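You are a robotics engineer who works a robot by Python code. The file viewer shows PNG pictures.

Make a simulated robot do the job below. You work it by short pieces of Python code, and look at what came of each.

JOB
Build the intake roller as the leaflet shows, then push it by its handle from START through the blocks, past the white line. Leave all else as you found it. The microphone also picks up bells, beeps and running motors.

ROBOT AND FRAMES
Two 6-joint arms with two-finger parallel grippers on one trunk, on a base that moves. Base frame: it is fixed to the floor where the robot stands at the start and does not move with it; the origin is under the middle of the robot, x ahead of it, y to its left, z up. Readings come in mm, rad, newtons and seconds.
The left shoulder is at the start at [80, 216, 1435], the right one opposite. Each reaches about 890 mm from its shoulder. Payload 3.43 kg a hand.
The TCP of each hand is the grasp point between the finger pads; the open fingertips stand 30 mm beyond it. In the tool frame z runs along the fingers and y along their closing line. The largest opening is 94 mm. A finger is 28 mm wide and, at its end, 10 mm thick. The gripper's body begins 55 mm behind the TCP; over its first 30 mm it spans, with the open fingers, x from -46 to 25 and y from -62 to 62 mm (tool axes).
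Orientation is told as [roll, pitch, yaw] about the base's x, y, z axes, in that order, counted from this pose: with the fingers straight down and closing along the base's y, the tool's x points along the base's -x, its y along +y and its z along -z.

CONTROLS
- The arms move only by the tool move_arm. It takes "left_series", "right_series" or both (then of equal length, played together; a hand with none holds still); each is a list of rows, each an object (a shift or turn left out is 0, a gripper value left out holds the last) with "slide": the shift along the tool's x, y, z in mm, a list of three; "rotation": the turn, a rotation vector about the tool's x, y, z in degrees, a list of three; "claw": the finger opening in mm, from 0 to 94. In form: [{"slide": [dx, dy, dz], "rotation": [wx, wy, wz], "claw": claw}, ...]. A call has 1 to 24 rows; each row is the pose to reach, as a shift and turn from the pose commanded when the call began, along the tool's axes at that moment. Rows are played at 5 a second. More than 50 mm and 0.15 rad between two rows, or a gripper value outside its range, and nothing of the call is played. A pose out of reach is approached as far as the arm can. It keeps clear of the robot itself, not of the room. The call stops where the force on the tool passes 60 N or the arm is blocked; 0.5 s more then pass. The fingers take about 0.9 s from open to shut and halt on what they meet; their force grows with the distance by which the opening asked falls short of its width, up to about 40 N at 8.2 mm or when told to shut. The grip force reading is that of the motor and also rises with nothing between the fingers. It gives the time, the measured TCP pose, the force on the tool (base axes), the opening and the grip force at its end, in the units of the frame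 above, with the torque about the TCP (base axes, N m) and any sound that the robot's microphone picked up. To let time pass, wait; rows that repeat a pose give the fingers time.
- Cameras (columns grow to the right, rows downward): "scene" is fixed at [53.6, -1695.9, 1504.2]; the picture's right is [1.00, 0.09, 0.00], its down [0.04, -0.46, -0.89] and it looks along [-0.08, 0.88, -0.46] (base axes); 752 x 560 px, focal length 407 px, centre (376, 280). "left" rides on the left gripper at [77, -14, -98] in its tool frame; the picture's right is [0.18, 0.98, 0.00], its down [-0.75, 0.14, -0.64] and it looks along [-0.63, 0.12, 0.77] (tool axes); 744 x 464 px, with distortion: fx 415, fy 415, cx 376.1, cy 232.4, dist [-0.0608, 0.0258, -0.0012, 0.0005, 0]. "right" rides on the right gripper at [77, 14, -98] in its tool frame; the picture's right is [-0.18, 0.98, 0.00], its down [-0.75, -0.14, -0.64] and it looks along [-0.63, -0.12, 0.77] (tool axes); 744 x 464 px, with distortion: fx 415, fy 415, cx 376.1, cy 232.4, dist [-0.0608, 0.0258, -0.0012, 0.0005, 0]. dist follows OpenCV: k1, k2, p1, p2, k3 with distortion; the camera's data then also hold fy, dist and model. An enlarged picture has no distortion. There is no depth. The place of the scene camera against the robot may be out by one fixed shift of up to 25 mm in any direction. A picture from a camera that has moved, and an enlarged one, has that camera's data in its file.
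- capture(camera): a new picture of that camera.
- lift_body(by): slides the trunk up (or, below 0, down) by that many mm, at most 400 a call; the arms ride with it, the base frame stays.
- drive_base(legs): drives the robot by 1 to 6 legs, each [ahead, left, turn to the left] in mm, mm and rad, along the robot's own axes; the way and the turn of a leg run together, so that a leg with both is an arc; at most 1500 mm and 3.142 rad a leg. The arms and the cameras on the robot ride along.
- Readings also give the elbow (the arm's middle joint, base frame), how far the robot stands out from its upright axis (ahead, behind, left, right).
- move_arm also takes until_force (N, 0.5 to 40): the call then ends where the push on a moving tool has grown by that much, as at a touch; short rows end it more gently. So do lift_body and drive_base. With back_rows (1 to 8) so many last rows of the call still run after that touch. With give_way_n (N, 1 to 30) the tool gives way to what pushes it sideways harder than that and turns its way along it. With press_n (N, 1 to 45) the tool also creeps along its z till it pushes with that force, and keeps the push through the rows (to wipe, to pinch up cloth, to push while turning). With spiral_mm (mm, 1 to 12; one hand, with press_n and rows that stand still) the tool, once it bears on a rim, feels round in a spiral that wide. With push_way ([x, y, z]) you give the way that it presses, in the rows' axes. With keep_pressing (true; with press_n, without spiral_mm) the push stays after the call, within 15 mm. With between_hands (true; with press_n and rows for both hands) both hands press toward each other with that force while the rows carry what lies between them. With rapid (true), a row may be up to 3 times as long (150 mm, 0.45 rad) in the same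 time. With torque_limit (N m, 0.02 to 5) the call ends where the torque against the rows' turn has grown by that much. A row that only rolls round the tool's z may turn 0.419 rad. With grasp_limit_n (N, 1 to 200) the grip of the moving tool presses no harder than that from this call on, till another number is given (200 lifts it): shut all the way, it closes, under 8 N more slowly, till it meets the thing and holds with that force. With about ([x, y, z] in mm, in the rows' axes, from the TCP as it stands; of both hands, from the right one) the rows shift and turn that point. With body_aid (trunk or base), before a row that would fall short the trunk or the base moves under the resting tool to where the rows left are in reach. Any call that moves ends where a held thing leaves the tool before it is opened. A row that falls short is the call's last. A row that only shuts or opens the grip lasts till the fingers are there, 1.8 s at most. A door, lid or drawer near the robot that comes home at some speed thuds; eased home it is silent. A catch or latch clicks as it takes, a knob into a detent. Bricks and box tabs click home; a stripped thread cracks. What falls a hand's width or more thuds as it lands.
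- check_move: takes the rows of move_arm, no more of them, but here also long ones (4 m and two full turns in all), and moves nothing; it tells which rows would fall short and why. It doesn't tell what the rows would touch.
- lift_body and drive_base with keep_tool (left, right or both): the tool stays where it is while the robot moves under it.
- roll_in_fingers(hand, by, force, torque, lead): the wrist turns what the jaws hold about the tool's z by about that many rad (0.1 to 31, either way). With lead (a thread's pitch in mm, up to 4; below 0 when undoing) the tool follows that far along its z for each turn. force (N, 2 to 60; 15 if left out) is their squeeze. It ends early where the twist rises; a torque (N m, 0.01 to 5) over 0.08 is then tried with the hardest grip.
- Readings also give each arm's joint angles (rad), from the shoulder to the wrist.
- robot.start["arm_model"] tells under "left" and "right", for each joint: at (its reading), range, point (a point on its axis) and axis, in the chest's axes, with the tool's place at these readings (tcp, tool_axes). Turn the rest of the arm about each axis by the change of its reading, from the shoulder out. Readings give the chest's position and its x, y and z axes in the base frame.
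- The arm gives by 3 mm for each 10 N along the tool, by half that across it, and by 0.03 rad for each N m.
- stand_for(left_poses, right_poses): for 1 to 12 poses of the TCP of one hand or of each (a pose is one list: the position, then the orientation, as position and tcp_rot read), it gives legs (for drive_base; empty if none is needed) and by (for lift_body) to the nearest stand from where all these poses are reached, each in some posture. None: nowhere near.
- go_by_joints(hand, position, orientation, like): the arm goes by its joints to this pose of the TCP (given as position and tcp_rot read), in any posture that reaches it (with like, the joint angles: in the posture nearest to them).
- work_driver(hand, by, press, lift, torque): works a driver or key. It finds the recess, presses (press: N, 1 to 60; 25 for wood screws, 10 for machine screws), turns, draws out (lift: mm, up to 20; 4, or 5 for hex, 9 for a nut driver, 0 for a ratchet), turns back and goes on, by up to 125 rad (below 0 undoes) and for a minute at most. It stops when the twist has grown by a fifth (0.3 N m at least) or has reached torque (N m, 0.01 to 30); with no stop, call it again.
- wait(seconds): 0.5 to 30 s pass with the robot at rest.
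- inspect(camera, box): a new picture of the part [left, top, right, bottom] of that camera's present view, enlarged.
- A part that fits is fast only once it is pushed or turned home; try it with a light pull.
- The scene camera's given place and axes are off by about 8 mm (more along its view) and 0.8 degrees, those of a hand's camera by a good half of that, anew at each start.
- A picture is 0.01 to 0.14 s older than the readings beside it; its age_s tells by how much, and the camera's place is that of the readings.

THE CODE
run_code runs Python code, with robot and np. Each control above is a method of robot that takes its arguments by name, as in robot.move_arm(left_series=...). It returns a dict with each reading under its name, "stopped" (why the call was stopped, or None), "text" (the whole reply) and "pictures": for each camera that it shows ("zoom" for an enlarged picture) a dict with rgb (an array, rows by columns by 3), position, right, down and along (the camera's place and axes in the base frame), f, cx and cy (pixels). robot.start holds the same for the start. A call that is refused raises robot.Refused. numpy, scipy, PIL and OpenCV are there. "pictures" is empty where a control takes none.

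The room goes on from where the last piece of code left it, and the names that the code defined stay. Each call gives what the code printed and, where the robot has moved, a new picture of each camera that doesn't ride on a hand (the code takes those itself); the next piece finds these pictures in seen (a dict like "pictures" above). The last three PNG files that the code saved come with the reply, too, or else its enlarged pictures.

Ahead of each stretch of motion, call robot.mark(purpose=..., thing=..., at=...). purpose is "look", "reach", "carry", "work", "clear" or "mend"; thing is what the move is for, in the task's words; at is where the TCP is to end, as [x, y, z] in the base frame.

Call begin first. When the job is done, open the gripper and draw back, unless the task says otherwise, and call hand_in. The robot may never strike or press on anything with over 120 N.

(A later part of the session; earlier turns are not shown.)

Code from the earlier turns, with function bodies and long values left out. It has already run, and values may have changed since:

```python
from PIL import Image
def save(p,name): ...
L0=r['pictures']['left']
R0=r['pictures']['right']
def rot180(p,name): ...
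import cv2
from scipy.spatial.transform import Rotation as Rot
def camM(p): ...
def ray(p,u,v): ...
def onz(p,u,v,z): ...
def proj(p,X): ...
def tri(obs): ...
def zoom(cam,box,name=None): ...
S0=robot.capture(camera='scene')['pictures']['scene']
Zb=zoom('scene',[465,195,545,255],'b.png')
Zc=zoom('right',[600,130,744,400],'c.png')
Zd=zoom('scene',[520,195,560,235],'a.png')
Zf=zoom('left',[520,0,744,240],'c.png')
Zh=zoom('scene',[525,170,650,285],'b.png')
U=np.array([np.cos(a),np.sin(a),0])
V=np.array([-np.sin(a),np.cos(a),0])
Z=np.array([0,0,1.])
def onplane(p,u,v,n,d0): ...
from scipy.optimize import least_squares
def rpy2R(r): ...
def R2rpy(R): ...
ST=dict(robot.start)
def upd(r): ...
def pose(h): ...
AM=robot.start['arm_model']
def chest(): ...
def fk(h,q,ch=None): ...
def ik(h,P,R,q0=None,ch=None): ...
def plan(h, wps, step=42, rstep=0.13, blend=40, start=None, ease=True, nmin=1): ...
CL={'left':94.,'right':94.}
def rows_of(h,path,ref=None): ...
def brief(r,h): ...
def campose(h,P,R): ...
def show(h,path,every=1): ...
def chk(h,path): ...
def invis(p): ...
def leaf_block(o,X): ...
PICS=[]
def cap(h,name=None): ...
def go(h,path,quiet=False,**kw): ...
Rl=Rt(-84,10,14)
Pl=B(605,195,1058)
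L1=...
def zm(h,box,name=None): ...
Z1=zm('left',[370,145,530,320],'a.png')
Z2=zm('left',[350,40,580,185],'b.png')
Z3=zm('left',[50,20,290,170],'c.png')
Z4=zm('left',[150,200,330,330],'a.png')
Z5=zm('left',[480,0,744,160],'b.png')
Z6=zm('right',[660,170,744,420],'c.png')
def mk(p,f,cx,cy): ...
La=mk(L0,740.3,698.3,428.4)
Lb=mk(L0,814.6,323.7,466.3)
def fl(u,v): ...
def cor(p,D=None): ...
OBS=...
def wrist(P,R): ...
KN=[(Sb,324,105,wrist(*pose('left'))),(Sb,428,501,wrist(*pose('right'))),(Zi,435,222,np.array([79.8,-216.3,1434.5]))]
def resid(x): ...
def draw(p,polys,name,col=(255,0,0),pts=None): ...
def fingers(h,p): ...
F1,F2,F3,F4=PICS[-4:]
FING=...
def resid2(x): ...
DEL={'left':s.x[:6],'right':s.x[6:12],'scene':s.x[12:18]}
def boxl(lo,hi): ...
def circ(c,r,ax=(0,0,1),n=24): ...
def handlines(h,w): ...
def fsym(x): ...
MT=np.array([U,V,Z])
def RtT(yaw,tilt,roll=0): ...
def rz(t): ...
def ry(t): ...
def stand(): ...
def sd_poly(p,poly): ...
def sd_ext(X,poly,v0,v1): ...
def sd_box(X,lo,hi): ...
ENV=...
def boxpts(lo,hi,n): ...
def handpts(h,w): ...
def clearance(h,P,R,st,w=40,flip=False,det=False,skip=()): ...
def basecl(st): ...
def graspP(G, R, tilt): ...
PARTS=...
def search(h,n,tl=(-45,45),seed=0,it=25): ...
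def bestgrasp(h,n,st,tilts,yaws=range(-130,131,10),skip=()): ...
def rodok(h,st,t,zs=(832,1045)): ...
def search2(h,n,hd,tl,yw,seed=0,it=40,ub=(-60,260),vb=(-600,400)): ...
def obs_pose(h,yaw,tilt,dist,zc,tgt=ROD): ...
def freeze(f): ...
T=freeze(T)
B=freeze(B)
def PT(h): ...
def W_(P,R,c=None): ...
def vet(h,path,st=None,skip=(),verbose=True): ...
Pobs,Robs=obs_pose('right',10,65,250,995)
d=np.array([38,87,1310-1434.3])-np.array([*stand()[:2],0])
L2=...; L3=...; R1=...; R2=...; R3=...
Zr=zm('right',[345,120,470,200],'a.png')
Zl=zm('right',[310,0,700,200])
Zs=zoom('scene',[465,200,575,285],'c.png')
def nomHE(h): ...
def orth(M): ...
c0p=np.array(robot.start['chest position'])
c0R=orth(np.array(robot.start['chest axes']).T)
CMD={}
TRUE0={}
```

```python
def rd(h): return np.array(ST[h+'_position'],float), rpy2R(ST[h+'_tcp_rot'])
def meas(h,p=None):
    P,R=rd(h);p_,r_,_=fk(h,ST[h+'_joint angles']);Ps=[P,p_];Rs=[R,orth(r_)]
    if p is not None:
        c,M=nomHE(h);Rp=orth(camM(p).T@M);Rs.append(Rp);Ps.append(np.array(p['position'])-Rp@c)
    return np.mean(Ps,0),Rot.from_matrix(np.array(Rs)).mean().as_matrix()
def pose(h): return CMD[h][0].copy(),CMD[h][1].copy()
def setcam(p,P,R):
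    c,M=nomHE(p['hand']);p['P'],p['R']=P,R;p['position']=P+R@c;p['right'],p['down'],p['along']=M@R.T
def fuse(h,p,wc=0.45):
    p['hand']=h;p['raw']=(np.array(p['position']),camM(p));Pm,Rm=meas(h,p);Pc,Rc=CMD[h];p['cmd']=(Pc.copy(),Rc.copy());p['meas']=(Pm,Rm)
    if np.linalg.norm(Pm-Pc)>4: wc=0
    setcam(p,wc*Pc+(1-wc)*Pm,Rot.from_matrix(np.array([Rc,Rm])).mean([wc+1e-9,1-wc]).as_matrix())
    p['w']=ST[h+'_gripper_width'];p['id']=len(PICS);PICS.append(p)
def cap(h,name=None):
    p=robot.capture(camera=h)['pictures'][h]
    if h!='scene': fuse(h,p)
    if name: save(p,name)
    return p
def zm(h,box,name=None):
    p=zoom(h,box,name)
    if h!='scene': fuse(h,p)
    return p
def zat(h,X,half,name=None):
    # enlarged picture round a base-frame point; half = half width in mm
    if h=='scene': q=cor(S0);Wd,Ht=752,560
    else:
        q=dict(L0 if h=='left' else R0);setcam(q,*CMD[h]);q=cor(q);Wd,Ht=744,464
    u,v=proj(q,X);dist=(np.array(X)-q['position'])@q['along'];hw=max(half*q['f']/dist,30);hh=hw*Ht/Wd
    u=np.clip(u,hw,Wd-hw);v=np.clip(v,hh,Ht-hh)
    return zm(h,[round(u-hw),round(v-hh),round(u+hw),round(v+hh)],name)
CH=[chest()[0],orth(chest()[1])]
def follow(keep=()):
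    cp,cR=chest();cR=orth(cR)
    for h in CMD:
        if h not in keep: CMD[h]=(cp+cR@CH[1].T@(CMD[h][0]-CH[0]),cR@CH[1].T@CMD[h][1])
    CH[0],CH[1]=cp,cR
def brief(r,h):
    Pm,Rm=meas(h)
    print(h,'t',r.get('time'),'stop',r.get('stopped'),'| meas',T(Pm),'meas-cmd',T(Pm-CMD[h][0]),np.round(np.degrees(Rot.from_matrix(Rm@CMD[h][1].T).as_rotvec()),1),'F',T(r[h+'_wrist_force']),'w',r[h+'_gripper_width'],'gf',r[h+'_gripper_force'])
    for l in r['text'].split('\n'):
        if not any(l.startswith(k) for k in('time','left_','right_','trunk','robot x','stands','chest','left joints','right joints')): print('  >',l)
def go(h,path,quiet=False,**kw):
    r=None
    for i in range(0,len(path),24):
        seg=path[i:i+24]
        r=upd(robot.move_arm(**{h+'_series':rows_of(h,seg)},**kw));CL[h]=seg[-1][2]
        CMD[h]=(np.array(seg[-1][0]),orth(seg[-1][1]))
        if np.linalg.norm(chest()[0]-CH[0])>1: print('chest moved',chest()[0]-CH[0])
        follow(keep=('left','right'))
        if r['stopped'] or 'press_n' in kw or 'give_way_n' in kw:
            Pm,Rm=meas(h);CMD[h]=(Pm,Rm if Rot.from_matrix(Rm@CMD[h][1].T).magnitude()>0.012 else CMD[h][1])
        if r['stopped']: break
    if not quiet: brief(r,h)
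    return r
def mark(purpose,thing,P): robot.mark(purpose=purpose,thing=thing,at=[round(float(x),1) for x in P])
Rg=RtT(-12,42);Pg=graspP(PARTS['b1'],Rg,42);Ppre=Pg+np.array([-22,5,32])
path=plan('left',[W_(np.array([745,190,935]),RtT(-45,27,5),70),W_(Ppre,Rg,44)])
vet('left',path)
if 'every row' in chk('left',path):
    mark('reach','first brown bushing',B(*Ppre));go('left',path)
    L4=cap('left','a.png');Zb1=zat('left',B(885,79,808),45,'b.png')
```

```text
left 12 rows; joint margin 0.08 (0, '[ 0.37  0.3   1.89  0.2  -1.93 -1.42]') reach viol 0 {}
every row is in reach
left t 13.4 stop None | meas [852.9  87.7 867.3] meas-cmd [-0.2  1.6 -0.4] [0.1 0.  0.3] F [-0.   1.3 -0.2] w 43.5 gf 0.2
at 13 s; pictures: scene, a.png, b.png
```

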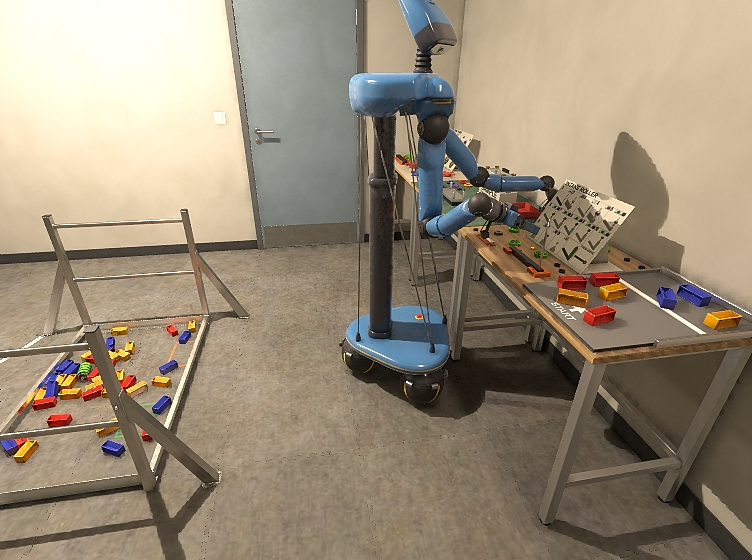

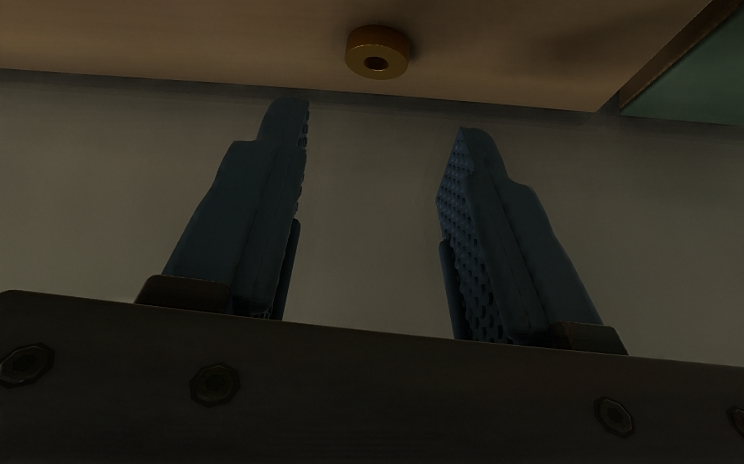

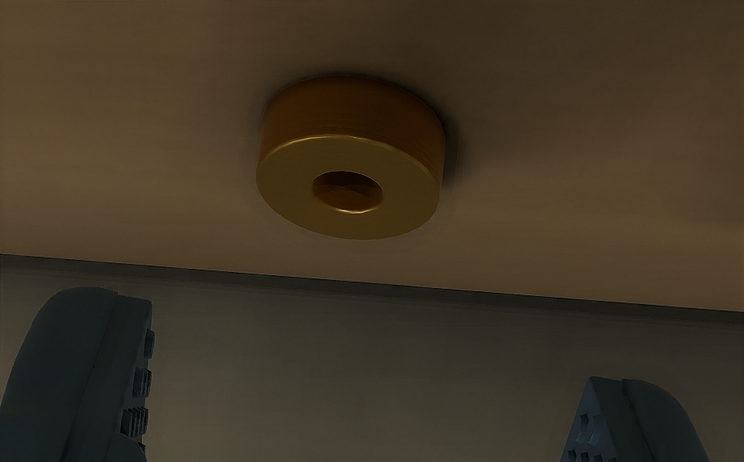

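```python
from scipy import ndimage as ndi
def prep(p):
    if 'lab' not in p:
        im=np.asarray(p['rgb']).astype(np.float32);im=np.log(im+12)*60
        p['lab']=cv2.GaussianBlur(im,(0,0),1.0)
    return p['lab']
def basis(ax):
    ax=np.array(ax,float);ax/=np.linalg.norm(ax);e1=U-ax*(U@ax) if abs(U@ax)<.9 else V-ax*(V@ax);e1/=np.linalg.norm(e1);return ax,e1,np.cross(ax,e1)
def cyl_model(c,ax,r,h,rb,cam,hexa=None,n=60,bottom=True,top=True):
    # c: centre of top face; returns points, tangents
    ax,e1,e2=basis(ax);w=cam-c;az=np.arctan2(w@e2,w@e1);t=az+np.linspace(0,2*np.pi,n,endpoint=False)
    rad=np.outer(np.cos(t),e1)+np.outer(np.sin(t),e2);tan=np.cross(ax,rad);Ps=[];Ts=[]
    if top: Ps.append(c+r*rad);Ts.append(tan)
    if rb and hexa is None: Ps.append(c+rb*rad[::2]);Ts.append(tan[::2])
    if hexa is not None:
        for k in range(6):
            nn=np.cos(hexa+k*np.pi/3)*e1+np.sin(hexa+k*np.pi/3)*e2;tt=np.cross(ax,nn)
            for f in(-.4,-.2,0,.2,.4): Ps.append([c+rb*nn+f*rb*tt]);Ts.append([tt])
    if bottom:
        m=np.r_[0:n//5+1,n-n//5:n];Ps.append(c-h*ax+r*rad[m]);Ts.append(tan[m])
    dd=np.hypot(w@e1,w@e2)
    for sg in(1,-1):
        t=az+sg*np.arccos(min(r/dd,.99));rr=np.cos(t)*e1+np.sin(t)*e2
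        for f in np.linspace(.15,.85,6): Ps.append([c-f*h*ax+r*rr]);Ts.append([ax])
    return np.vstack(Ps),np.vstack(Ts)
def edgefit(model,x0,pics,free,ranges=(8,5,3,2),prior=None,masks=None,thr=0.8):
    x=np.array(x0,float);qs=[cor(p) for p in pics];free=list(free)
    for k in ranges:
        data=[]
        for j,(p,q) in enumerate(zip(pics,qs)):
            Pm,Tm=model(x,q['position']);uv=proj(q,Pm);tv=proj(q,Pm+0.1*Tm)-uv;nv=np.c_[-tv[:,1],tv[:,0]];nv/=np.linalg.norm(nv,axis=1)[:,None]+1e-12
            sv=np.arange(-k-1,k+1.01,.5);S_=uv[:,None,:]+sv[None,:,None]*nv[:,None,:];im=prep(p);tt=np.c_[nv[:,1],-nv[:,0]]
            val=sum(np.stack([ndi.map_coordinates(im[:,:,c],[S_[...,1]+o*tt[:,1:2],S_[...,0]+o*tt[:,0:1]],order=1,mode='nearest') for c in range(3)],-1) for o in(-1.5,0,1.5))/3
            gm=np.linalg.norm(val[:,2:]-val[:,:-2],axis=2);s2=sv[1:-1];gw=gm*np.exp(-.5*(s2/(k*.9))**2)
            i=np.clip(gw.argmax(1),1,len(s2)-2);ar=np.arange(len(i));g0,g1,g2=gm[ar,i-1],gm[ar,i],gm[ar,i+1]
            off=s2[i]+.5*np.clip(.5*(g0-g2)/np.where(np.abs(g0-2*g1+g2)<1e-6,-1e-6,g0-2*g1+g2),-1,1)
            ok=(g1>thr)&(uv[:,0]>3)&(uv[:,0]<im.shape[1]-4)&(uv[:,1]>3)&(uv[:,1]<im.shape[0]-4)
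            if masks and masks[j] is not None: ok&=~masks[j](Pm,q)
            data.append((q,uv+off[:,None]*nv,nv,ok*np.minimum(1,g1/3)**.5))
        def f(y):
            z=x.copy();z[free]=y;r=[]
            for q,tg_,nv,w in data: r.append(((proj(q,model(z,q['position'])[0])-tg_)*nv).sum(1)*w)
            if prior: r.append(np.atleast_1d(prior(z)))
            return np.concatenate(r)
        so=least_squares(f,x[free],loss='cauchy',f_scale=max(.7,k/4),diff_step=None,x_scale='jac');x[free]=so.x
    return x,np.median(np.abs(so.fun[so.fun!=0]))
def overlay(p,model,x,name=None,gain=1.0):
    q=cor(p);im=np.clip(np.asarray(p['rgb'])*gain,0,255).astype(np.uint8).copy()
    for u,v in proj(q,model(x,q['position'])[0]): cv2.circle(im,(int(round(u*4)),int(round(v*4))),4,(255,0,255),-1,cv2.LINE_AA,2)
    if name: Image.fromarray(im).save(name)
    return im
def mcyl(x,cam): return cyl_model(B(*x[:3]),Z,x[3],x[4],x[5],cam)
X,e=tri([(cor(Z2),605,249),(cor(Zb1),347,191)]);print(T(X),e)
x0=np.r_[T(onz(cor(Zb1),347,191,X[2])),11,8,4.2]
xb,e=edgefit(mcyl,x0,[Zb1],[0,1,3,4,5]);print(np.round(xb,2).tolist(),e)
xb2,e=edgefit(mcyl,np.r_[T(onz(cor(Z2),605,249,X[2])),xb[3:]],[Z2],[0,1,3,5],ranges=(4,3,2));print(np.round(xb2,2).tolist(),e)
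overlay(Zb1,mcyl,xb,'a.png',1.8);overlay(Z2,mcyl,xb2,'b.png',1.8);None
```

```text
[889.2  76.6 806. ] [0.2 0.2]
[889.46, 76.53, 805.99, 11.89, 8.32, 4.55] 0.31503047251742744
[889.16, 76.65, 805.99, 11.51, 8.32, 4.43] 0.2854298952166146
at 13 s; pictures: a.png, b.png
```

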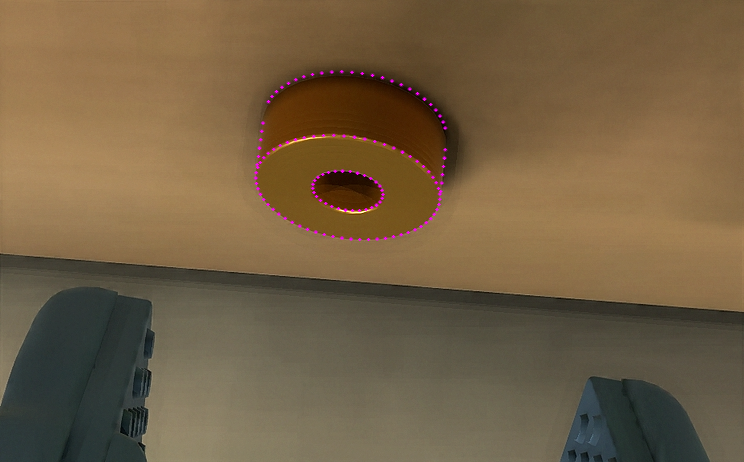

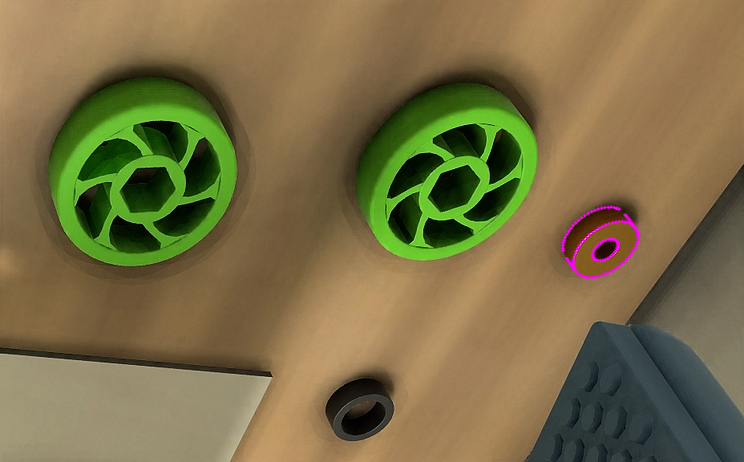

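```python
def up(p,box,k):
    im=np.asarray(p['rgb']).astype(np.uint8)[box[1]:box[3],box[0]:box[2]];return cv2.resize(im,None,fx=k,fy=k,interpolation=cv2.INTER_CUBIC)
save(L2,'a.png');save(R1,'b.png');save(R2,'c.png')
```

```text
at 13 s; pictures: a.png, b.png, c.png
```

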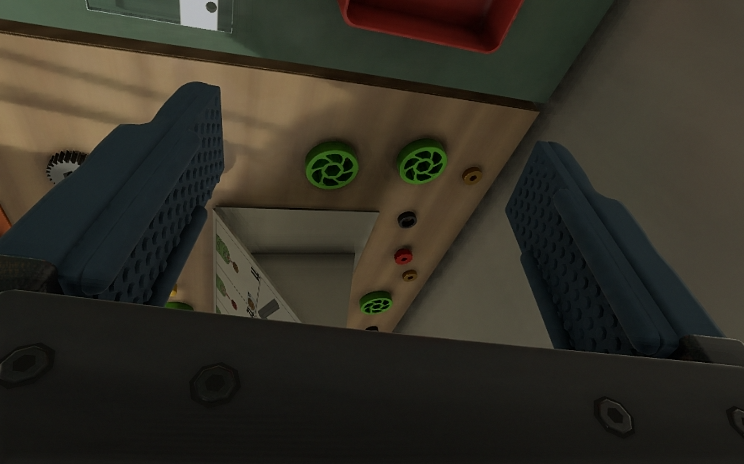

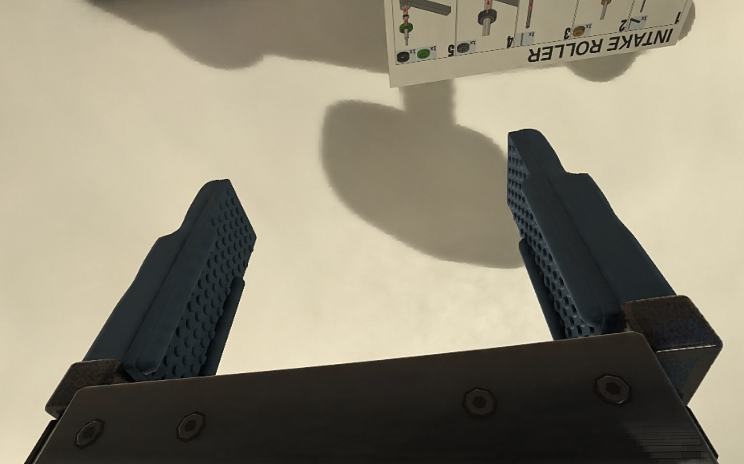

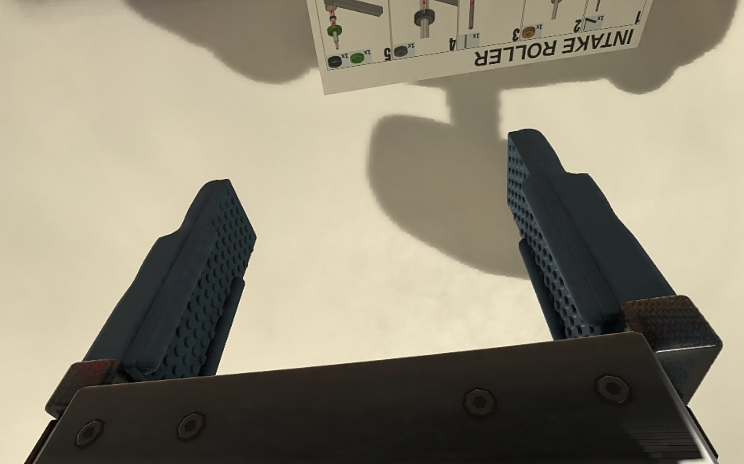

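```python
def grp(ps,h,stop,P,R):
    for p in ps: p['hand']=h;p['stop']=stop;setcam(p,P,R)
def avgpose(p):
    c,M=nomHE(p['hand']);Rp=orth(camM(p).T@M);return (p['P']+np.array(p['position'])-Rp@c)/2,Rot.from_matrix(np.array([Rp,orth(p['R'])])).mean().as_matrix()
grp([L0,La,Lb,Zf],'left','L0',*TRUE0['left']);grp([R0,Zc,Z6,F3,F4],'right','R0',*TRUE0['right'])
grp([L1,Z1,Z2,Z3,Z4,Z5,F1,F2],'left','L1',*avgpose(L1))
for n,p in dict(L2=L2,L3=L3,R1=R1,R2=R2).items(): grp([p],p['hand'],n,*avgpose(p))
grp([R3,Zr,Zl],'right','R3',*avgpose(R3));L4['stop']=Zb1['stop']='L4'
def wheel_model(c,ax,hexa,cam,ro=25.4,ri=19.6,rh=9.4,hb=6.55,h=12.7,ch=1.0):
    ax,e1,e2=basis(ax);P1,T1=cyl_model(c,ax,rh,0,hb,cam,hexa=hexa,n=30,bottom=False);P1,T1=P1[:-12],T1[:-12]
    w=cam-c;az=np.arctan2(w@e2,w@e1);Ps=[P1];Ts=[T1]
    def arc(r,dz,t):
        rad=np.outer(np.cos(az+t),e1)+np.outer(np.sin(az+t),e2);Ps.append(c+dz*ax+r*rad);Ts.append(np.cross(ax,rad))
    arc(ri,0,np.linspace(0,2*np.pi,40,endpoint=False));arc(ro-.4*ch,-.4*ch,np.linspace(1.8,2*np.pi-1.8,25));arc(ro-.4*ch,-h+.4*ch,np.linspace(-1.2,1.2,20))
    dd=np.hypot(w@e1,w@e2)
    for sg in(1,-1):
        t=az+sg*np.arccos(min(ro/dd,.99));rr=np.cos(t)*e1+np.sin(t)*e2
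        for f in np.linspace(.2,.8,6): Ps.append([c-f*h*ax+ro*rr]);Ts.append([ax])
    return np.vstack(Ps),np.vstack(Ts)
def mwheel(x,cam): return wheel_model(B(*x[:3]),Z,x[3],cam,*x[4:])
def hexscore(p,c,ax,hb):
    q=cor(p);im=prep(p);ax,e1,e2=basis(ax);out=[]
    for an in np.arange(0,60,2.):
        sc=0
        for k in range(6):
            nn=np.cos(np.radians(an+60*k))*e1+np.sin(np.radians(an+60*k))*e2;tt=np.cross(ax,nn);f=np.linspace(-.5,.5,9)[:,None]*hb*tt
            A_=proj(q,c+(hb-.3)*nn+f);B_=proj(q,c+(hb+.3)*nn+f)
            sc+=np.linalg.norm(np.stack([ndi.map_coordinates(im[:,:,c_],[A_[:,1],A_[:,0]],order=1,mode='nearest')-ndi.map_coordinates(im[:,:,c_],[B_[:,1],B_[:,0]],order=1,mode='nearest') for c_ in range(3)]),axis=0).sum()
        out.append(sc)
    return np.radians(2.*np.argmax(out))
ims=[]
for n,p,u,v in(('wD',Z2,147,189),('wE',Z2,455,188),('wC',Z3,577,186),('wC',Zf,621,358),('wB',Zf,240,215),('wA',Z4,234,294),('wF',Z1,287,338)):
    c=onz(cor(p),u,v,814);x0=np.r_[T(c),hexscore(p,c,Z,6.5),25.4,19.6,9.4,6.55,12.7]
    x,e=edgefit(mwheel,x0,[p],range(0,9) if 0 else [0,1,3,4,5,6,7,8],ranges=(5,4,3,2));print(n,np.round(x,2).tolist(),round(np.degrees(x[3]),1),round(e,2))
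    if n in('wD','wB','wF'): overlay(p,mwheel,x,n+'.png',1.5)
```

```text
code33:23: RuntimeWarning: invalid value encountered in arccos
  t=az+sg*np.arccos(min(r/dd,.99));rr=np.cos(t)*e1+np.sin(t)*e2
wD [713.51, 78.91, 814.0, 0.61, 27.41, 20.28, 7.69, 8.03, 11.8] 34.9 0.4
wE [812.65, 94.05, 814.0, 1.0, 27.42, 21.62, 7.72, 7.63, 11.43] 57.5 0.37
wC [574.82, 77.43, 814.0, 0.8, 27.17, 20.58, 7.86, 7.35, 13.13] 45.7 0.49
wC [576.41, 83.77, 814.0, 0.22, 27.42, 22.16, 7.75, 7.5, 11.85] 12.5 0.32
wB [494.8, -81.53, 814.0, 0.56, 27.33, 21.77, 7.76, 7.87, 12.49] 32.2 0.43
wA [542.18, -225.32, 814.0, 0.56, 27.13, 22.19, 7.79, 7.58, 12.3] 31.9 0.3
wF [854.08, -213.73, 814.0, 1.03, 24.68, 20.72, 9.54, 9.2, 16.42] 58.8 0.88
at 13 s; pictures: wD.png, wB.png, wF.png
```

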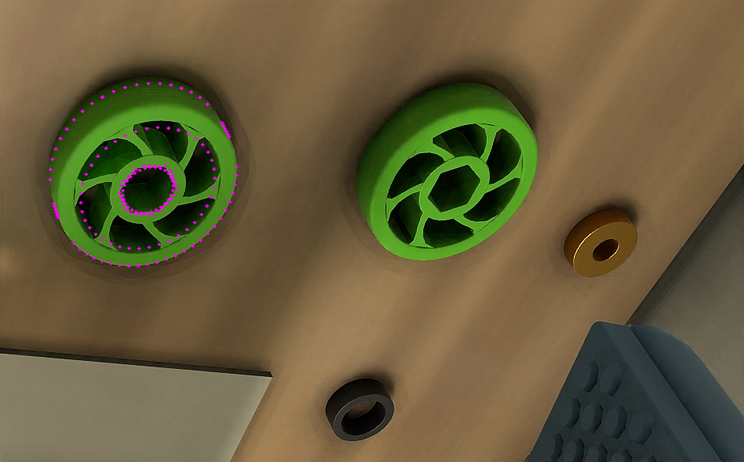

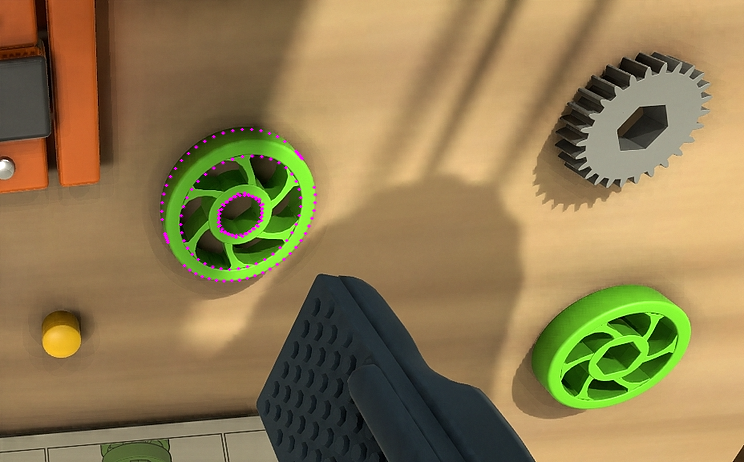

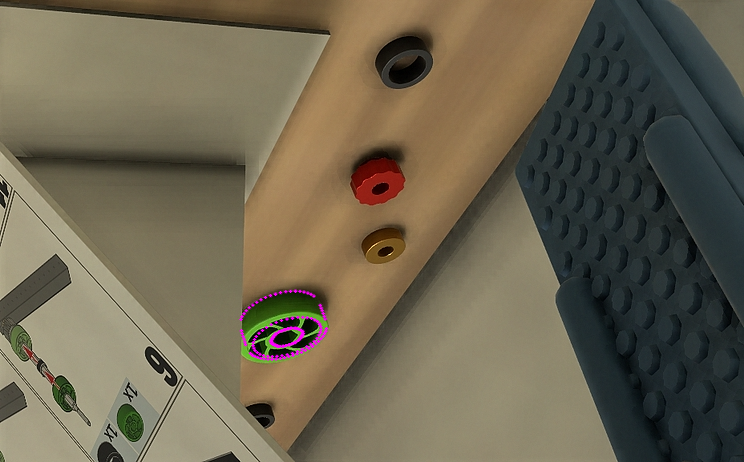

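```python
import warnings;warnings.filterwarnings('ignore')
WD=[27.2,22.0,10.8,7.6,12.0]
def fitwheel(p,u,v,z=814,free=(0,1,3),ranges=(4,3,2),dims=None):
    c=onz(cor(p),u,v,z);x0=np.r_[T(c),hexscore(p,c,Z,WD[3]),dims or WD]
    return edgefit(mwheel,x0,[p],free,ranges=ranges)
OB2={}
for n,p,u,v in(('wD',Z2,147,189),('wE',Z2,455,188),('wC',Z3,577,186),('wC',Zf,621,358),('wB',Zf,240,215),('wB',Lb,*fl(182,241)),('wA',Z4,234,294),('wF',Z1,287,338),('wA',Zs,514,352),('wB',Zs,343,275),('wD',L2,332,169),('wE',L2,423,165),('wF',L2,376,306),('wD',L3,356,267),('wE',L3,464,256)):
    if p is Lb: OB2.setdefault(n,[]).append((p,u,v));continue
    big=p not in () if 0 else any(p is q for q in(Z2,Z3,Zf,Z4))
    x,e=fitwheel(p,u,v,free=(0,1,3,4,5,6,7,8) if big else (0,1),ranges=(4,3,2) if big else (2,1.5))
    uv=proj(cor(p),B(*x[:3]));print(n,np.round(x,2).tolist(),round(np.degrees(x[3])%60,1),round(e,2),uv-[u,v]);OB2.setdefault(n,[]).append((p,*uv))
OB2['wA']+=[(La,*fl(158,116)),(Lb,*fl(546,88))]
OB2.update(gear=[(Zf,643,128),(Z3,172,227),(Zb,314,344),(Zs,235,209)],cap=OBS['cap'],riv1=OBS['riv1']+[(Zs,458,454)],riv2=OBS['riv2']+[(Zs,531,449)],riv3=OBS['riv3']+[(Zs,301,323)],sp_f2=OBS['sp_f2'],sp_b1=OBS['sp_b1'],
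 b1=[(Z2,*proj(cor(Z2),B(*xb2[:3]))),(Zb1,*proj(cor(Zb1),B(*xb[:3]))),(L2,473,177)],
 spB=[(Z2,361,415),(Z1,406,67),(L2,407,220.5),(L3,438,304)],nut=[(Z1,380,188),(L2,403.5,257)],b2=[(Z1,386,251),(L2,409.5,276)],
 baseBL=[(Z2,272,376),(L2,379,211.5),(L3,405,297)],tblBL=[(Z5,398,112),(L2,540,111),(L4,597,112)],
 rodtop=[(Zr,381,349),(Zd,510,328)],leafTR=[(Zr,11,412),(R1,391,87),(R2,324,95),(Zh,609,180)],leafTL=[(Zl,*fl(119,187)),(R1,681,44),(R2,638,47.5),(Zh,275,45)])
SAME=[['wA','wB','wC','wD','wE','wF'],['riv1','riv2','riv3'],['sp_f2','sp_b1','spB'],['b1','b2'],['leafTR','leafTL']]
STP={}
def cor(p,D=None,S=None):
    d=(D or DEL)[p.get('hand','scene')];M=camM(p)
    e=(STP if S is None else S).get(p.get('stop'))
    if e is not None: d=d+e
    q=dict(p);q['position']=np.array(p['position'])+M.T@d[:3]
    q['right'],q['down'],q['along']=Rot.from_rotvec(d[3:]).as_matrix().T@M;return q
def BA(OB,extra=None,verbose=True):
    global DEL,STP,PTS
    nm=list(OB);stops=sorted({p['stop'] for o in OB.values() for p,_,_ in o if 'stop' in p});X0=np.array([tri([(cor(p),u,v) for p,u,v in OB[n]])[0] for n in nm]);ns=len(stops)
    pics={id(p):p for o in OB.values() for p,_,_ in o};loc={}
    def lray(p,u,v): o,d=ray(p,u,v);return camM(p)@d
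    ob=[(i,id(p),lray(p,u,v)) for i,n in enumerate(nm) for p,u,v in OB[n]];kn=[(p,lray(p,u,v),X) for p,u,v,X in KN];fg=[(p,lray(p,u,v),s_) for p,u,v,s_ in FING]
    def unpack(x): return {'left':x[:6],'right':x[6:12],'scene':x[12:18]},x[18:21],{k:x[21+6*i:27+6*i] for i,k in enumerate(stops)},x[21+6*ns:].reshape(-1,3)
    def err(q,l,X): c=camM(q)@(X-q['position']);return (c[:2]/c[2]-l[:2]/l[2])*c[2],c[2]
    def f(x):
        D,fp,S_,X=unpack(x);qs={k:cor(p,D,S_) for k,p in pics.items()};r=[]
        for i,k,l in ob: e,z=err(qs[k],l,X[i]);r+=list(e/np.hypot(.2,0.9*abs(z)/pics[k]['f']))
        for p,l,Xp in kn: r+=list(err(cor(p,D,S_),l,Xp)[0]/2)
        for p,l,(sx,sy) in fg: r+=list(err(cor(p,D,{}),l,p['P']+p['R']@(fp*[sx,sy,1]))[0]/.25)
        for g_ in SAME:
            g_=[nm.index(n) for n in g_ if n in nm];r+=[(X[j,2]-X[g_[0],2])/.2 for j in g_[1:]]
        r+=list((fp-[14,47.8,30])/[.5,.6,.7])
        for k in stops: r+=list(S_[k]/np.r_[[.3 if k in('L0','R0') else .7]*3,[.0008 if k in('L0','R0') else .0016]*3])
        for j in(0,6): r+=list(x[j:j+6]/[4.5,4.5,9,.008,.008,.008])
        r+=list(x[12:18]/[15,15,15,.014,.014,.014])
        if extra: r+=extra(dict(zip(nm,X)))
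        return np.array(r)
    x0=np.r_[DEL['left'],DEL['right'],DEL['scene'],14,48,30,np.zeros(6*ns),X0.ravel()];sc=[1,1,1,.002,.002,.002]
    so=least_squares(f,x0,loss='soft_l1',x_scale=np.r_[sc*3,1,1,1,sc*ns,np.ones(X0.size)],max_nfev=30)
    DEL,fp,STP,X=unpack(so.x);PTS=dict(zip(nm,X));sd=np.sqrt(np.diag(np.linalg.inv(so.jac.T@so.jac)))
    for j,k in enumerate(DEL): print(k,DEL[k][:3],np.round(np.degrees(DEL[k][3:]),2).tolist(),'sd',sd[6*j:6*j+3],np.round(np.degrees(sd[6*j+3:6*j+6]),2).tolist())
    print('finger',fp,'cost',so.cost,len(so.fun)-len(so.x))
    if verbose:
        for k in stops: print(k,STP[k][:3],np.round(np.degrees(STP[k][3:]),2).tolist())
        for i,n in enumerate(nm): print(n,T(PTS[n]),'sd',sd[21+6*ns+3*i:24+6*ns+3*i],tri([(cor(p),u,v) for p,u,v in OB[n]])[1])
BA(OB2)
```

```text
wD [713.43, 78.94, 814.0, 0.73, 27.44, 22.18, 11.52, 7.46, 12.62] 41.7 0.23 [0.4 0.9]
wE [812.56, 94.02, 814.0, 0.0, 27.45, 22.18, 11.56, 7.49, 12.67] 0.0 0.21 [-1.2  0.5]
wC [574.59, 77.7, 814.0, 0.22, 27.38, 22.1, 11.49, 7.51, 14.51] 12.7 0.29 [-1.4  0.4]
wC [576.38, 83.79, 814.0, 0.3, 27.42, 22.16, 11.58, 7.67, 11.84] 17.1 0.35 [-2.9 -0. ]
wB [494.67, -81.55, 814.0, 0.63, 27.38, 22.1, 11.52, 7.49, 14.91] 36.2 0.16 [-0.2 -0.3]
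wA [542.15, -225.36, 814.0, 0.52, 27.28, 22.22, 11.48, 7.5, 12.5] 29.8 0.2 [0.6 0.6]
wF [852.95, -214.99, 814.0, 0.21, 27.2, 22.0, 10.8, 7.6, 12.0] 12.0 0.47 [-2.9  0. ]
wA [543.14, -217.7, 814.0, 0.28, 27.2, 22.0, 10.8, 7.6, 12.0] 16.0 0.74 [0.6 1.1]
wB [497.69, -77.36, 814.0, 0.63, 27.2, 22.0, 10.8, 7.6, 12.0] 36.0 0.57 [0.6 0.3]
wD [712.26, 78.19, 814.0, 0.7, 27.2, 22.0, 10.8, 7.6, 12.0] 40.0 0.38 [0.  1.1]
wE [810.41, 93.41, 814.0, 0.94, 27.2, 22.0, 10.8, 7.6, 12.0] 54.0 0.67 [-0.2  0.7]
wF [849.05, -210.78, 814.0, 0.98, 27.2, 22.0, 10.8, 7.6, 12.0] 56.0 0.54 [ 0.3 -0.9]
wD [712.28, 78.24, 814.0, 0.7, 27.2, 22.0, 10.8, 7.6, 12.0] 40.0 0.53 [-0.6  0.6]
wE [811.12, 93.49, 814.0, 0.03, 27.2, 22.0, 10.8, 7.6, 12.0] 2.0 0.54 [-0.8 -0.1]
left [-1.7  1.4 17.3] [-0.44, 0.23, 0.47] sd [0.3 0.6 0.9] [0.14, 0.1, 0.08]
right [ 3.1 -6.4  0.8] [0.22, -0.2, -0.14] sd [0.5 0.7 1.1] [0.21, 0.17, 0.11]
scene [-10.7   7.3   1.5] [0.01, -0.29, -0.81] sd [3.6 2.7 3.6] [0.09, 0.11, 0.11]
finger [13.7 48.2 30.1] cost 31.604529217108386 103
L0 [-0.1 -0.1 -0. ] [0.02, -0.01, 0.0]
L1 [-0.3 -0.2  0.4] [0.03, -0.03, 0.03]
L2 [ 0.2  0.  -0.2] [-0.05, 0.07, -0.02]
L3 [ 0.2  0.4 -0. ] [-0.05, 0.02, 0.01]
L4 [ 0.4 -0.1  0.1] [-0.0, 0.0, 0.02]
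R0 [ 0.  0. -0.] [0.0, 0.0, 0.0]
R1 [-0.2 -0.1  0.3] [-0.01, -0.13, -0.02]
R2 [0.2 0.  0.1] [-0.01, 0.03, -0.02]
R3 [-0.   0.  -0.4] [0.01, 0.03, 0.04]
wD [711.2  80.9 814.3] sd [0.8 0.7 1. ] [0.2 0.4 0.2]
wE [809.2  95.5 814.3] sd [1.  0.7 1. ] [0.2 0.3 0.2]
wC [573.7  80.3 814.3] sd [0.7 0.6 1. ] [0. 0.]
wB [492.2 -82.6 814.3] sd [0.7 0.5 1. ] [0.3 0.4 0.2]
wA [ 539.9 -220.   814.3] sd [0.7 0.6 1. ] [0.5 1.  0.9 0.2]
wF [ 847.5 -210.3  814.3] sd [1.5 1.4 1. ] [0.5 0.5]
gear [477.   52.6 812.7] sd [0.7 0.6 0.9] [0.1 0.2 0.5 0.8]
cap [ 540.9 -151.2  811.6] sd [0.7 0.6 1. ] [0.1 0.3 0.4]
riv1 [ 418.  -363.9  819.3] sd [0.7 0.7 0.9] [0.3 0.3 0.5 0.2]
riv2 [ 463.8 -364.5  819.3] sd [0.7 0.7 0.9] [0.2 0.2 0.1 0.2]
riv3 [ 418.8 -165.7  819.3] sd [0.6 0.5 0.9] [0.1 0.1 0.3 0.2 0.3]
sp_f2 [ 540.1 -372.7  808.2] sd [0.9 1.1 1.3] [0.5 0.5]
sp_b1 [ 872.6 -318.3  808.2] sd [1.2 1.3 1.3] [0.4 0.4]
b1 [885.2  77.6 806.4] sd [2.2 0.7 1.6] [0.4 0.1 0.4]
spB [828.3  -3.3 808.2] sd [1.2 0.9 1.3] [0.3 0.1 0.5 0.5]
nut [852.8 -82.9 809. ] sd [8.7 6.1 7.4] [0.8 0.8]
b2 [ 883.8 -137.7  806.4] sd [2.7 1.7 1.7] [0.8 0.8]
baseBL [787.7   7.2 802.9] sd [2.2 1.6 2.4] [0.2 0.4 0.6]
tblBL [923.6 172.3 799.1] sd [1.4 0.9 1.3] [0.1 0.5 0.4]
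rodtop [ 440.1 -370.1 1023.5] sd [0.9 1.  0.7] [0. 0.]
leafTR [ 744.4 -412.4 1065.2] sd [1.8 1.9 1.4] [0.7 0.3 0.9 0.2]
leafTL [ 745.9    8.  1065.2] sd [2.3 4.9 1.4] [1.8 3.4 0.8 1. ]
at 13 s; pictures: none, as the robot has not moved
```

```python
ZT=800.
for z in(806,808,810):
    xb,e=edgefit(mcyl,np.r_[T(onz(cor(Zb1),347,191,z)),11.6,8,4.4],[Zb1],[0,1,3,4,5],ranges=(5,3,2))
    xb2,e2=edgefit(mcyl,np.r_[T(onz(cor(Z2),605,249,z)),xb[3:]],[Z2],[0,1,3,5],ranges=(3,2));print(np.round(xb,2).tolist(),np.round(xb2,2).tolist())
Zt=zm('left',[240,80,500,240],'a.png')
im=np.asarray(draw(Zt,fingers('left',Zt),None)).astype(float);Image.fromarray(np.clip(im*2.5,0,255).astype(np.uint8)).save('a.png')
Zfs=zoom('scene',[514,206,544,238],'b.png')
```

```text
[885.93, 77.4, 806.0, 11.56, 8.08, 4.42] [886.27, 76.68, 806.0, 11.43, 8.08, 4.4]
[882.54, 77.85, 808.0, 11.28, 7.88, 4.32] [884.26, 77.89, 808.0, 11.36, 7.88, 4.38]
[879.15, 78.3, 810.0, 10.99, 7.68, 4.21] [882.24, 79.11, 810.0, 11.3, 7.68, 4.35]
at 13 s; pictures: a.png, b.png
```

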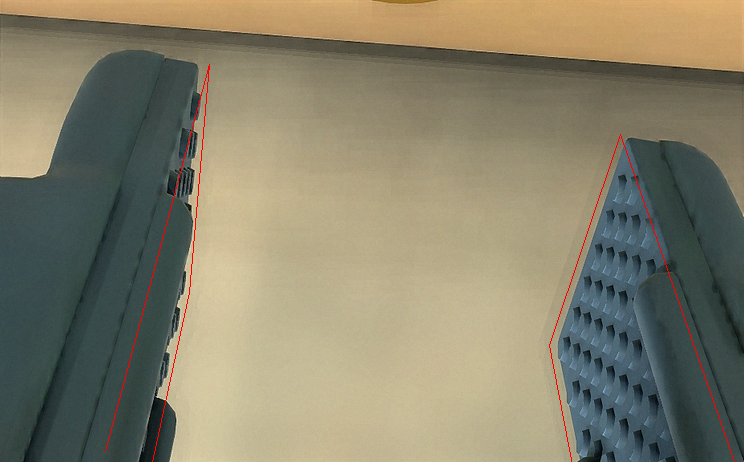

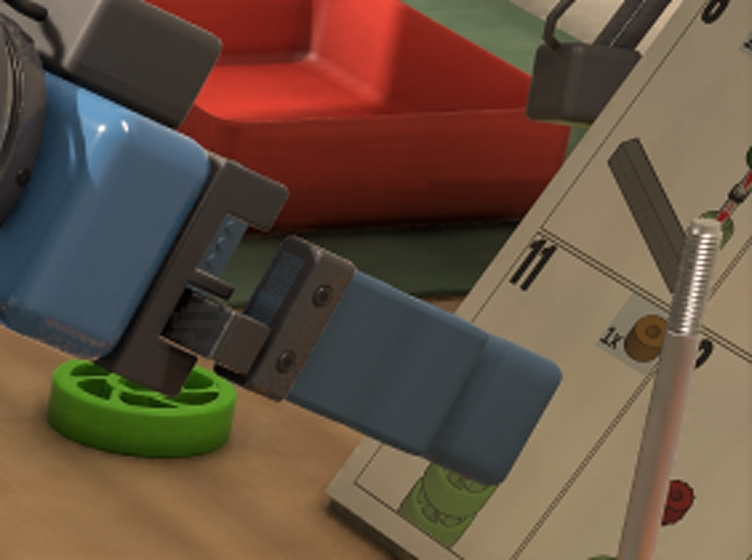

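```python
def cornerP(G,R,tilt,zc):
    return np.array([G[0],G[1],zc])-R@np.array([13.7*np.sign(tilt),0,30.])
Pg=cornerP((884,77.7),Rg,42,800.3)
path=plan('left',[W_(Pg+np.array([-3,0.6,14]),Rg,36),W_(Pg,Rg,36)],step=16,blend=8)
vet('left',path);mark('reach','first brown bushing',B(*Pg));go('left',path)
Zb2=zat('left',B(884,77.7,806),32,'a.png');Zb2['stop']='L5'
for z in(806,807,808,809):
    x,e=edgefit(mcyl,np.r_[884,77.7,z,11.4,8,4.35],[Zb2],[0,1,3,4,5],ranges=(14,8,4,2));print(np.round(x,2).tolist(),e)
overlay(Zb2,mcyl,x,'b.png',2);print(T(Zb2['P']+Zb2['R']@[13.7,0,30]))
```

```text
left 4 rows; joint margin 0.57 (3, '[ 0.01  0.78  0.6  -0.08 -0.65  0.12]') reach viol 0 {'table': (26, 3), 'fwall': (30, 3)}
left t 14.6 stop None | meas [873.4  81.3 831.2] meas-cmd [-0.9  1.6 -0.6] [0.  0.  0.1] F [-0.  -0.5  0.3] w 35.8 gf 0.0
[887.25, 76.09, 806.0, 11.68, 7.87, 4.47] 0.5092511607024506
[884.59, 76.34, 807.0, 11.53, 7.6, 4.37] 0.5028462115513033
[881.98, 76.62, 808.0, 11.27, 7.43, 4.27] 0.5026053776140362
[887.14, 76.43, 809.0, 11.18, 11.02, 4.23] 0.9165560663592366
[883.8  78.5 799.9]
at 15 s; pictures: scene, a.png, b.png
```

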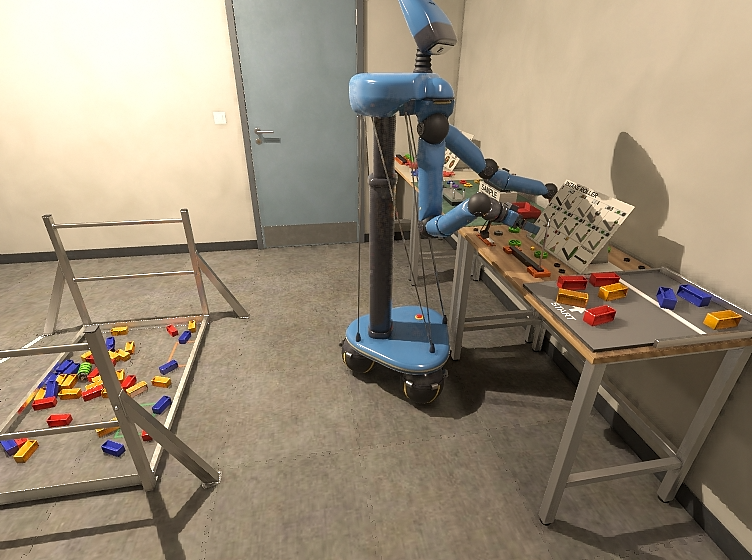

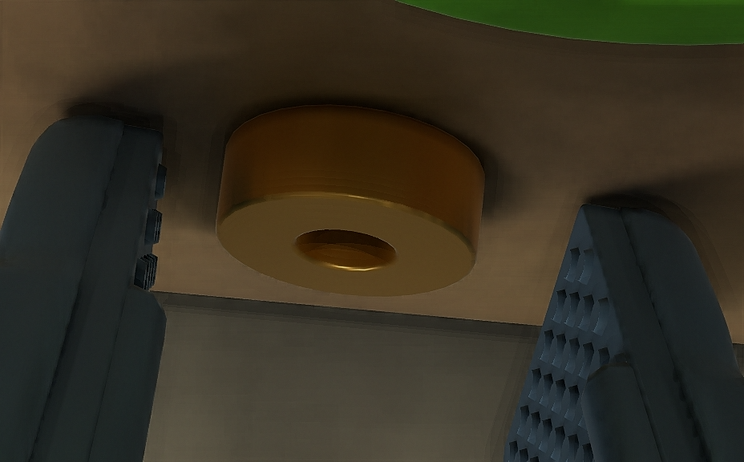

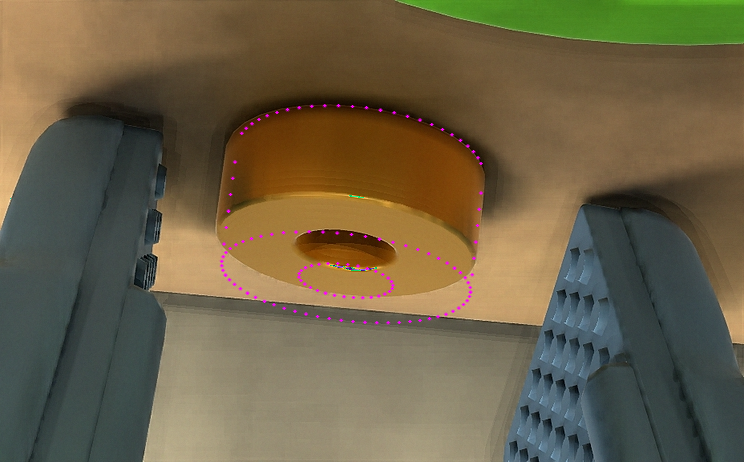

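```python
Pg2=Pg+np.array([0.3,-1.8,-0.2])
r=go('left',[W_(Pg2,Rg,30),W_(Pg2,Rg,0),W_(Pg2,Rg,0)])
Zh1=zat('left',B(884,77,806),32,'a.png')
```

```text
left t 15.7 stop None | meas [875.   79.9 831.7] meas-cmd [0.4 2.  0.2] [0.  0.1 0.2] F [-0.5  0.8  0.6] w 21.7 gf 40.0
at 16 s; pictures: scene, a.png
```

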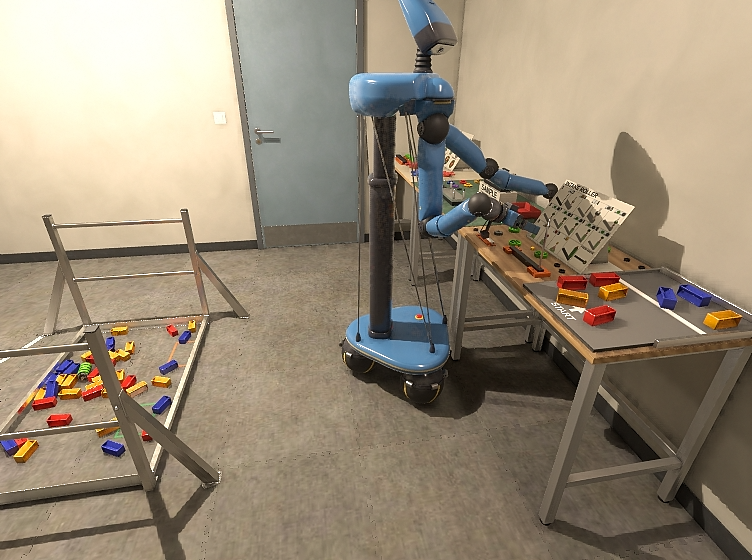

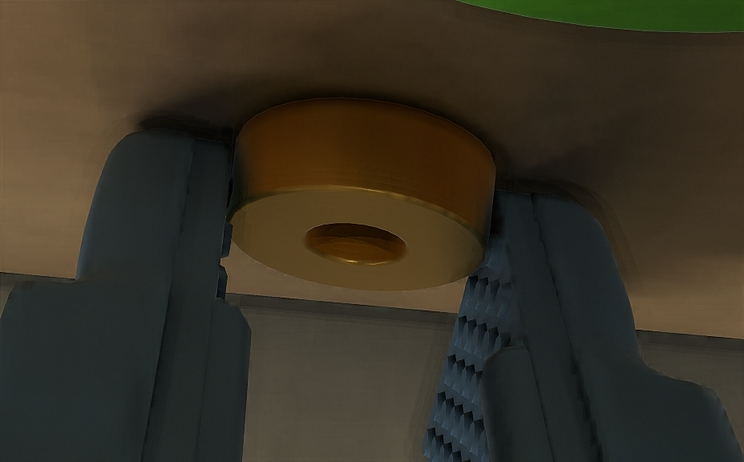

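```python
ROD=np.array([440.1,-370.1]);RODTOP=1023.5
ENV['leaf']=lambda X:sd_ext(X,[(596,800),(602,800),(752,1062),(745,1066)],-413,10)
def tool_cyl(p,r,h,rb):
    # x: top centre in tool frame, lean about tool y (rad), lean about the third axis
    def m(x,cam):
        ax=p['R']@(Rot.from_rotvec([x[4]*np.cos(x[3]),0,-x[4]*np.sin(x[3])]).as_matrix()@np.array([-np.sin(x[3]),0,-np.cos(x[3])]))
        return cyl_model(p['P']+p['R']@x[:3],ax,x[5],x[6],x[7],cam)
    return m
def nostop(p): q=dict(p);q.pop('stop',None);return q
c0=Zh1['R'].T@(B(884.6,77,807)-Zh1['P'])
m=tool_cyl(Zh1,0,0,0);xh,e=edgefit(m,np.r_[c0,np.radians(42),0,11.5,7.7,4.37],[Zh1],[0,1,2,3,6,7],ranges=(10,6,3,2));print(np.round(xh,2).tolist(),np.degrees(xh[3]),e)
Rp=RtT(-65,42);Ph=np.r_[ROD,RODTOP+8+8]-Rp@xh[:3]
path=plan('left',[W_(Pg2+np.array([-8,2,45]),Rg),W_(np.array([700,105,975]),RtT(-22,42)),W_(np.array([520,-60,1075]),RtT(-48,42)),W_(Ph+np.array([-6,22,18]),Rp),W_(Ph,Rp)],blend=60)
vet('left',path)
if 'every row' in chk('left',path[:24]):
    mark('carry','first brown bushing',B(*Ph));go('left',path)
    Za1=zat('left',B(*ROD,RODTOP+6),32,'a.png');Zr1=zat('right',B(*ROD,RODTOP+6),32,'b.png');Zs1=zat('scene',B(*ROD,RODTOP+6),60,'c.png')
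```

```text
[9.4, -0.26, 24.29, 0.72, 0.0, 11.5, 7.49, 4.31] 41.26229438916087 0.3679286506301329
left 21 rows; joint margin 0.17 (12, '[-0.48  0.32  2.25  0.06 -1.84 -0.05]') reach viol 0 {'leaf': (42, 3), 'rod': (40, 20), 'fwall': (37, 0)}
every row is in reach
chest moved [1.6 2.2 2.2]
left t 17.8 stop stopped in row 9 (left hand): the held thing left the tool; the commanded pose is now the measured one | meas [676.5  85.6 986.4] meas-cmd [0. 0. 0.] [0. 0. 0.] F [ 0.2  0.5 -0.9] w 0.1 gf 31.4
  > stopped in row 9 (left hand): the held thing left the tool; the commanded pose is now the measured one
Traceback (most recent call last):
  File "code40", line 17, in <module>
    Za1=zat('left',B(*ROD,RODTOP+6),32,'a.png');Zr1=zat('right',B(*ROD,RODTOP+6),32,'b.png');Zs1=zat('scene',B(*ROD,RODTOP+6),60,'c.png')
  File "code32", line 31, in zat
    return zm(h,[round(u-hw),round(v-hh),round(u+hw),round(v+hh)],name)
  File "code32", line 21, in zm
    p=zoom(h,box,name)
  File "code5", line 27, in zoom
    p=robot.inspect(camera=cam,box=[int(x) for x in box])['pictures']['zoom']
      ~~~~~~~~~~~~~^^^^^^^^^^^^^^^^^^^^^^^^^^^^^^^^^^^^^^
Refused: -568 is not a number from 0 to 744
at 18 s; pictures: scene
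```

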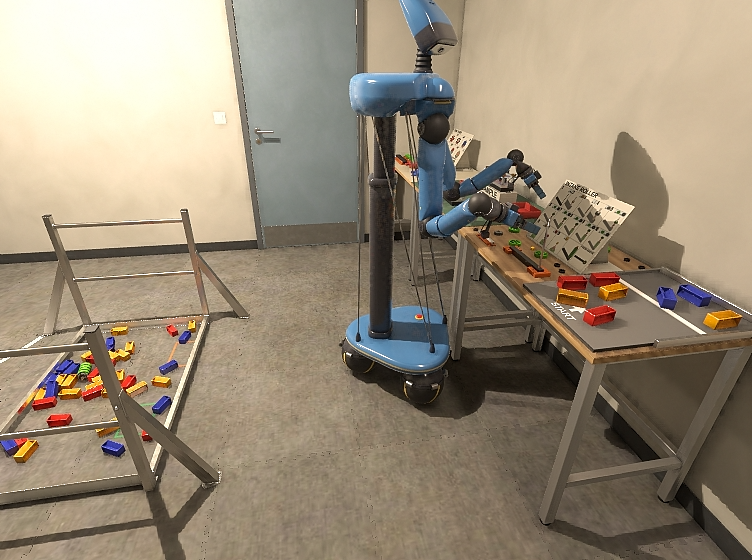

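```python
print(ST['text'])
L6=cap('left','a.png');zoom('scene',[465,185,665,290],'b.png');zoom('scene',[330,250,752,560],'c.png');print(stand())
```

```text
time: 17.8
left_position: [623.9, 273.7, 985.0]
left_tcp_rot: [0.001, -0.732, -0.154]
left_wrist_force: [0.1, 0.5, -0.9]
left_ft_torque: [-0.01, 0.02, 0.0]
left_gripper_width: 0.1
left_gripper_force: 31.4
left_joint angles: [-0.04, 0.251, 0.0, 1.998, 0.073, -1.52, -0.089]
left_elbow: [216.8, 304.9, 968.2]
right_position: [418.5, -296.8, 1023.7]
right_tcp_rot: [-0.007, -1.135, 0.464]
right_wrist_force: [0.0, 0.0, -0.6]
right_ft_torque: [0.03, 0.0, 0.02]
right_gripper_width: 94.0
right_gripper_force: 0.0
right_joint angles: [1.016, -0.024, 0.0, 2.243, 1.164, -1.759, -0.944]
right_elbow: [104.3, -143.8, 946.7]
left joints allow a turn about the tool's z of: [2.793, -2.967]
trunk travel left (down, up): [-643.0, 197.0]
robot x, y, heading: [14.7, 96.2, 0.004]
stands out: [643.0, 346.0, 353.0, 538.0]
chest position: [13.4, 96.4, 1312.3]
chest axes: [[1.0, -0.0017, -0.0011], [0.0017, 1.0, -0.001], [0.0011, 0.001, 1.0]]
stopped in row 9 (left hand): the held thing left the tool; the commanded pose is now the measured one
[  40.2   88.6   -0.3 1312.3]
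at 18 s; pictures: a.png, b.png, c.png
```

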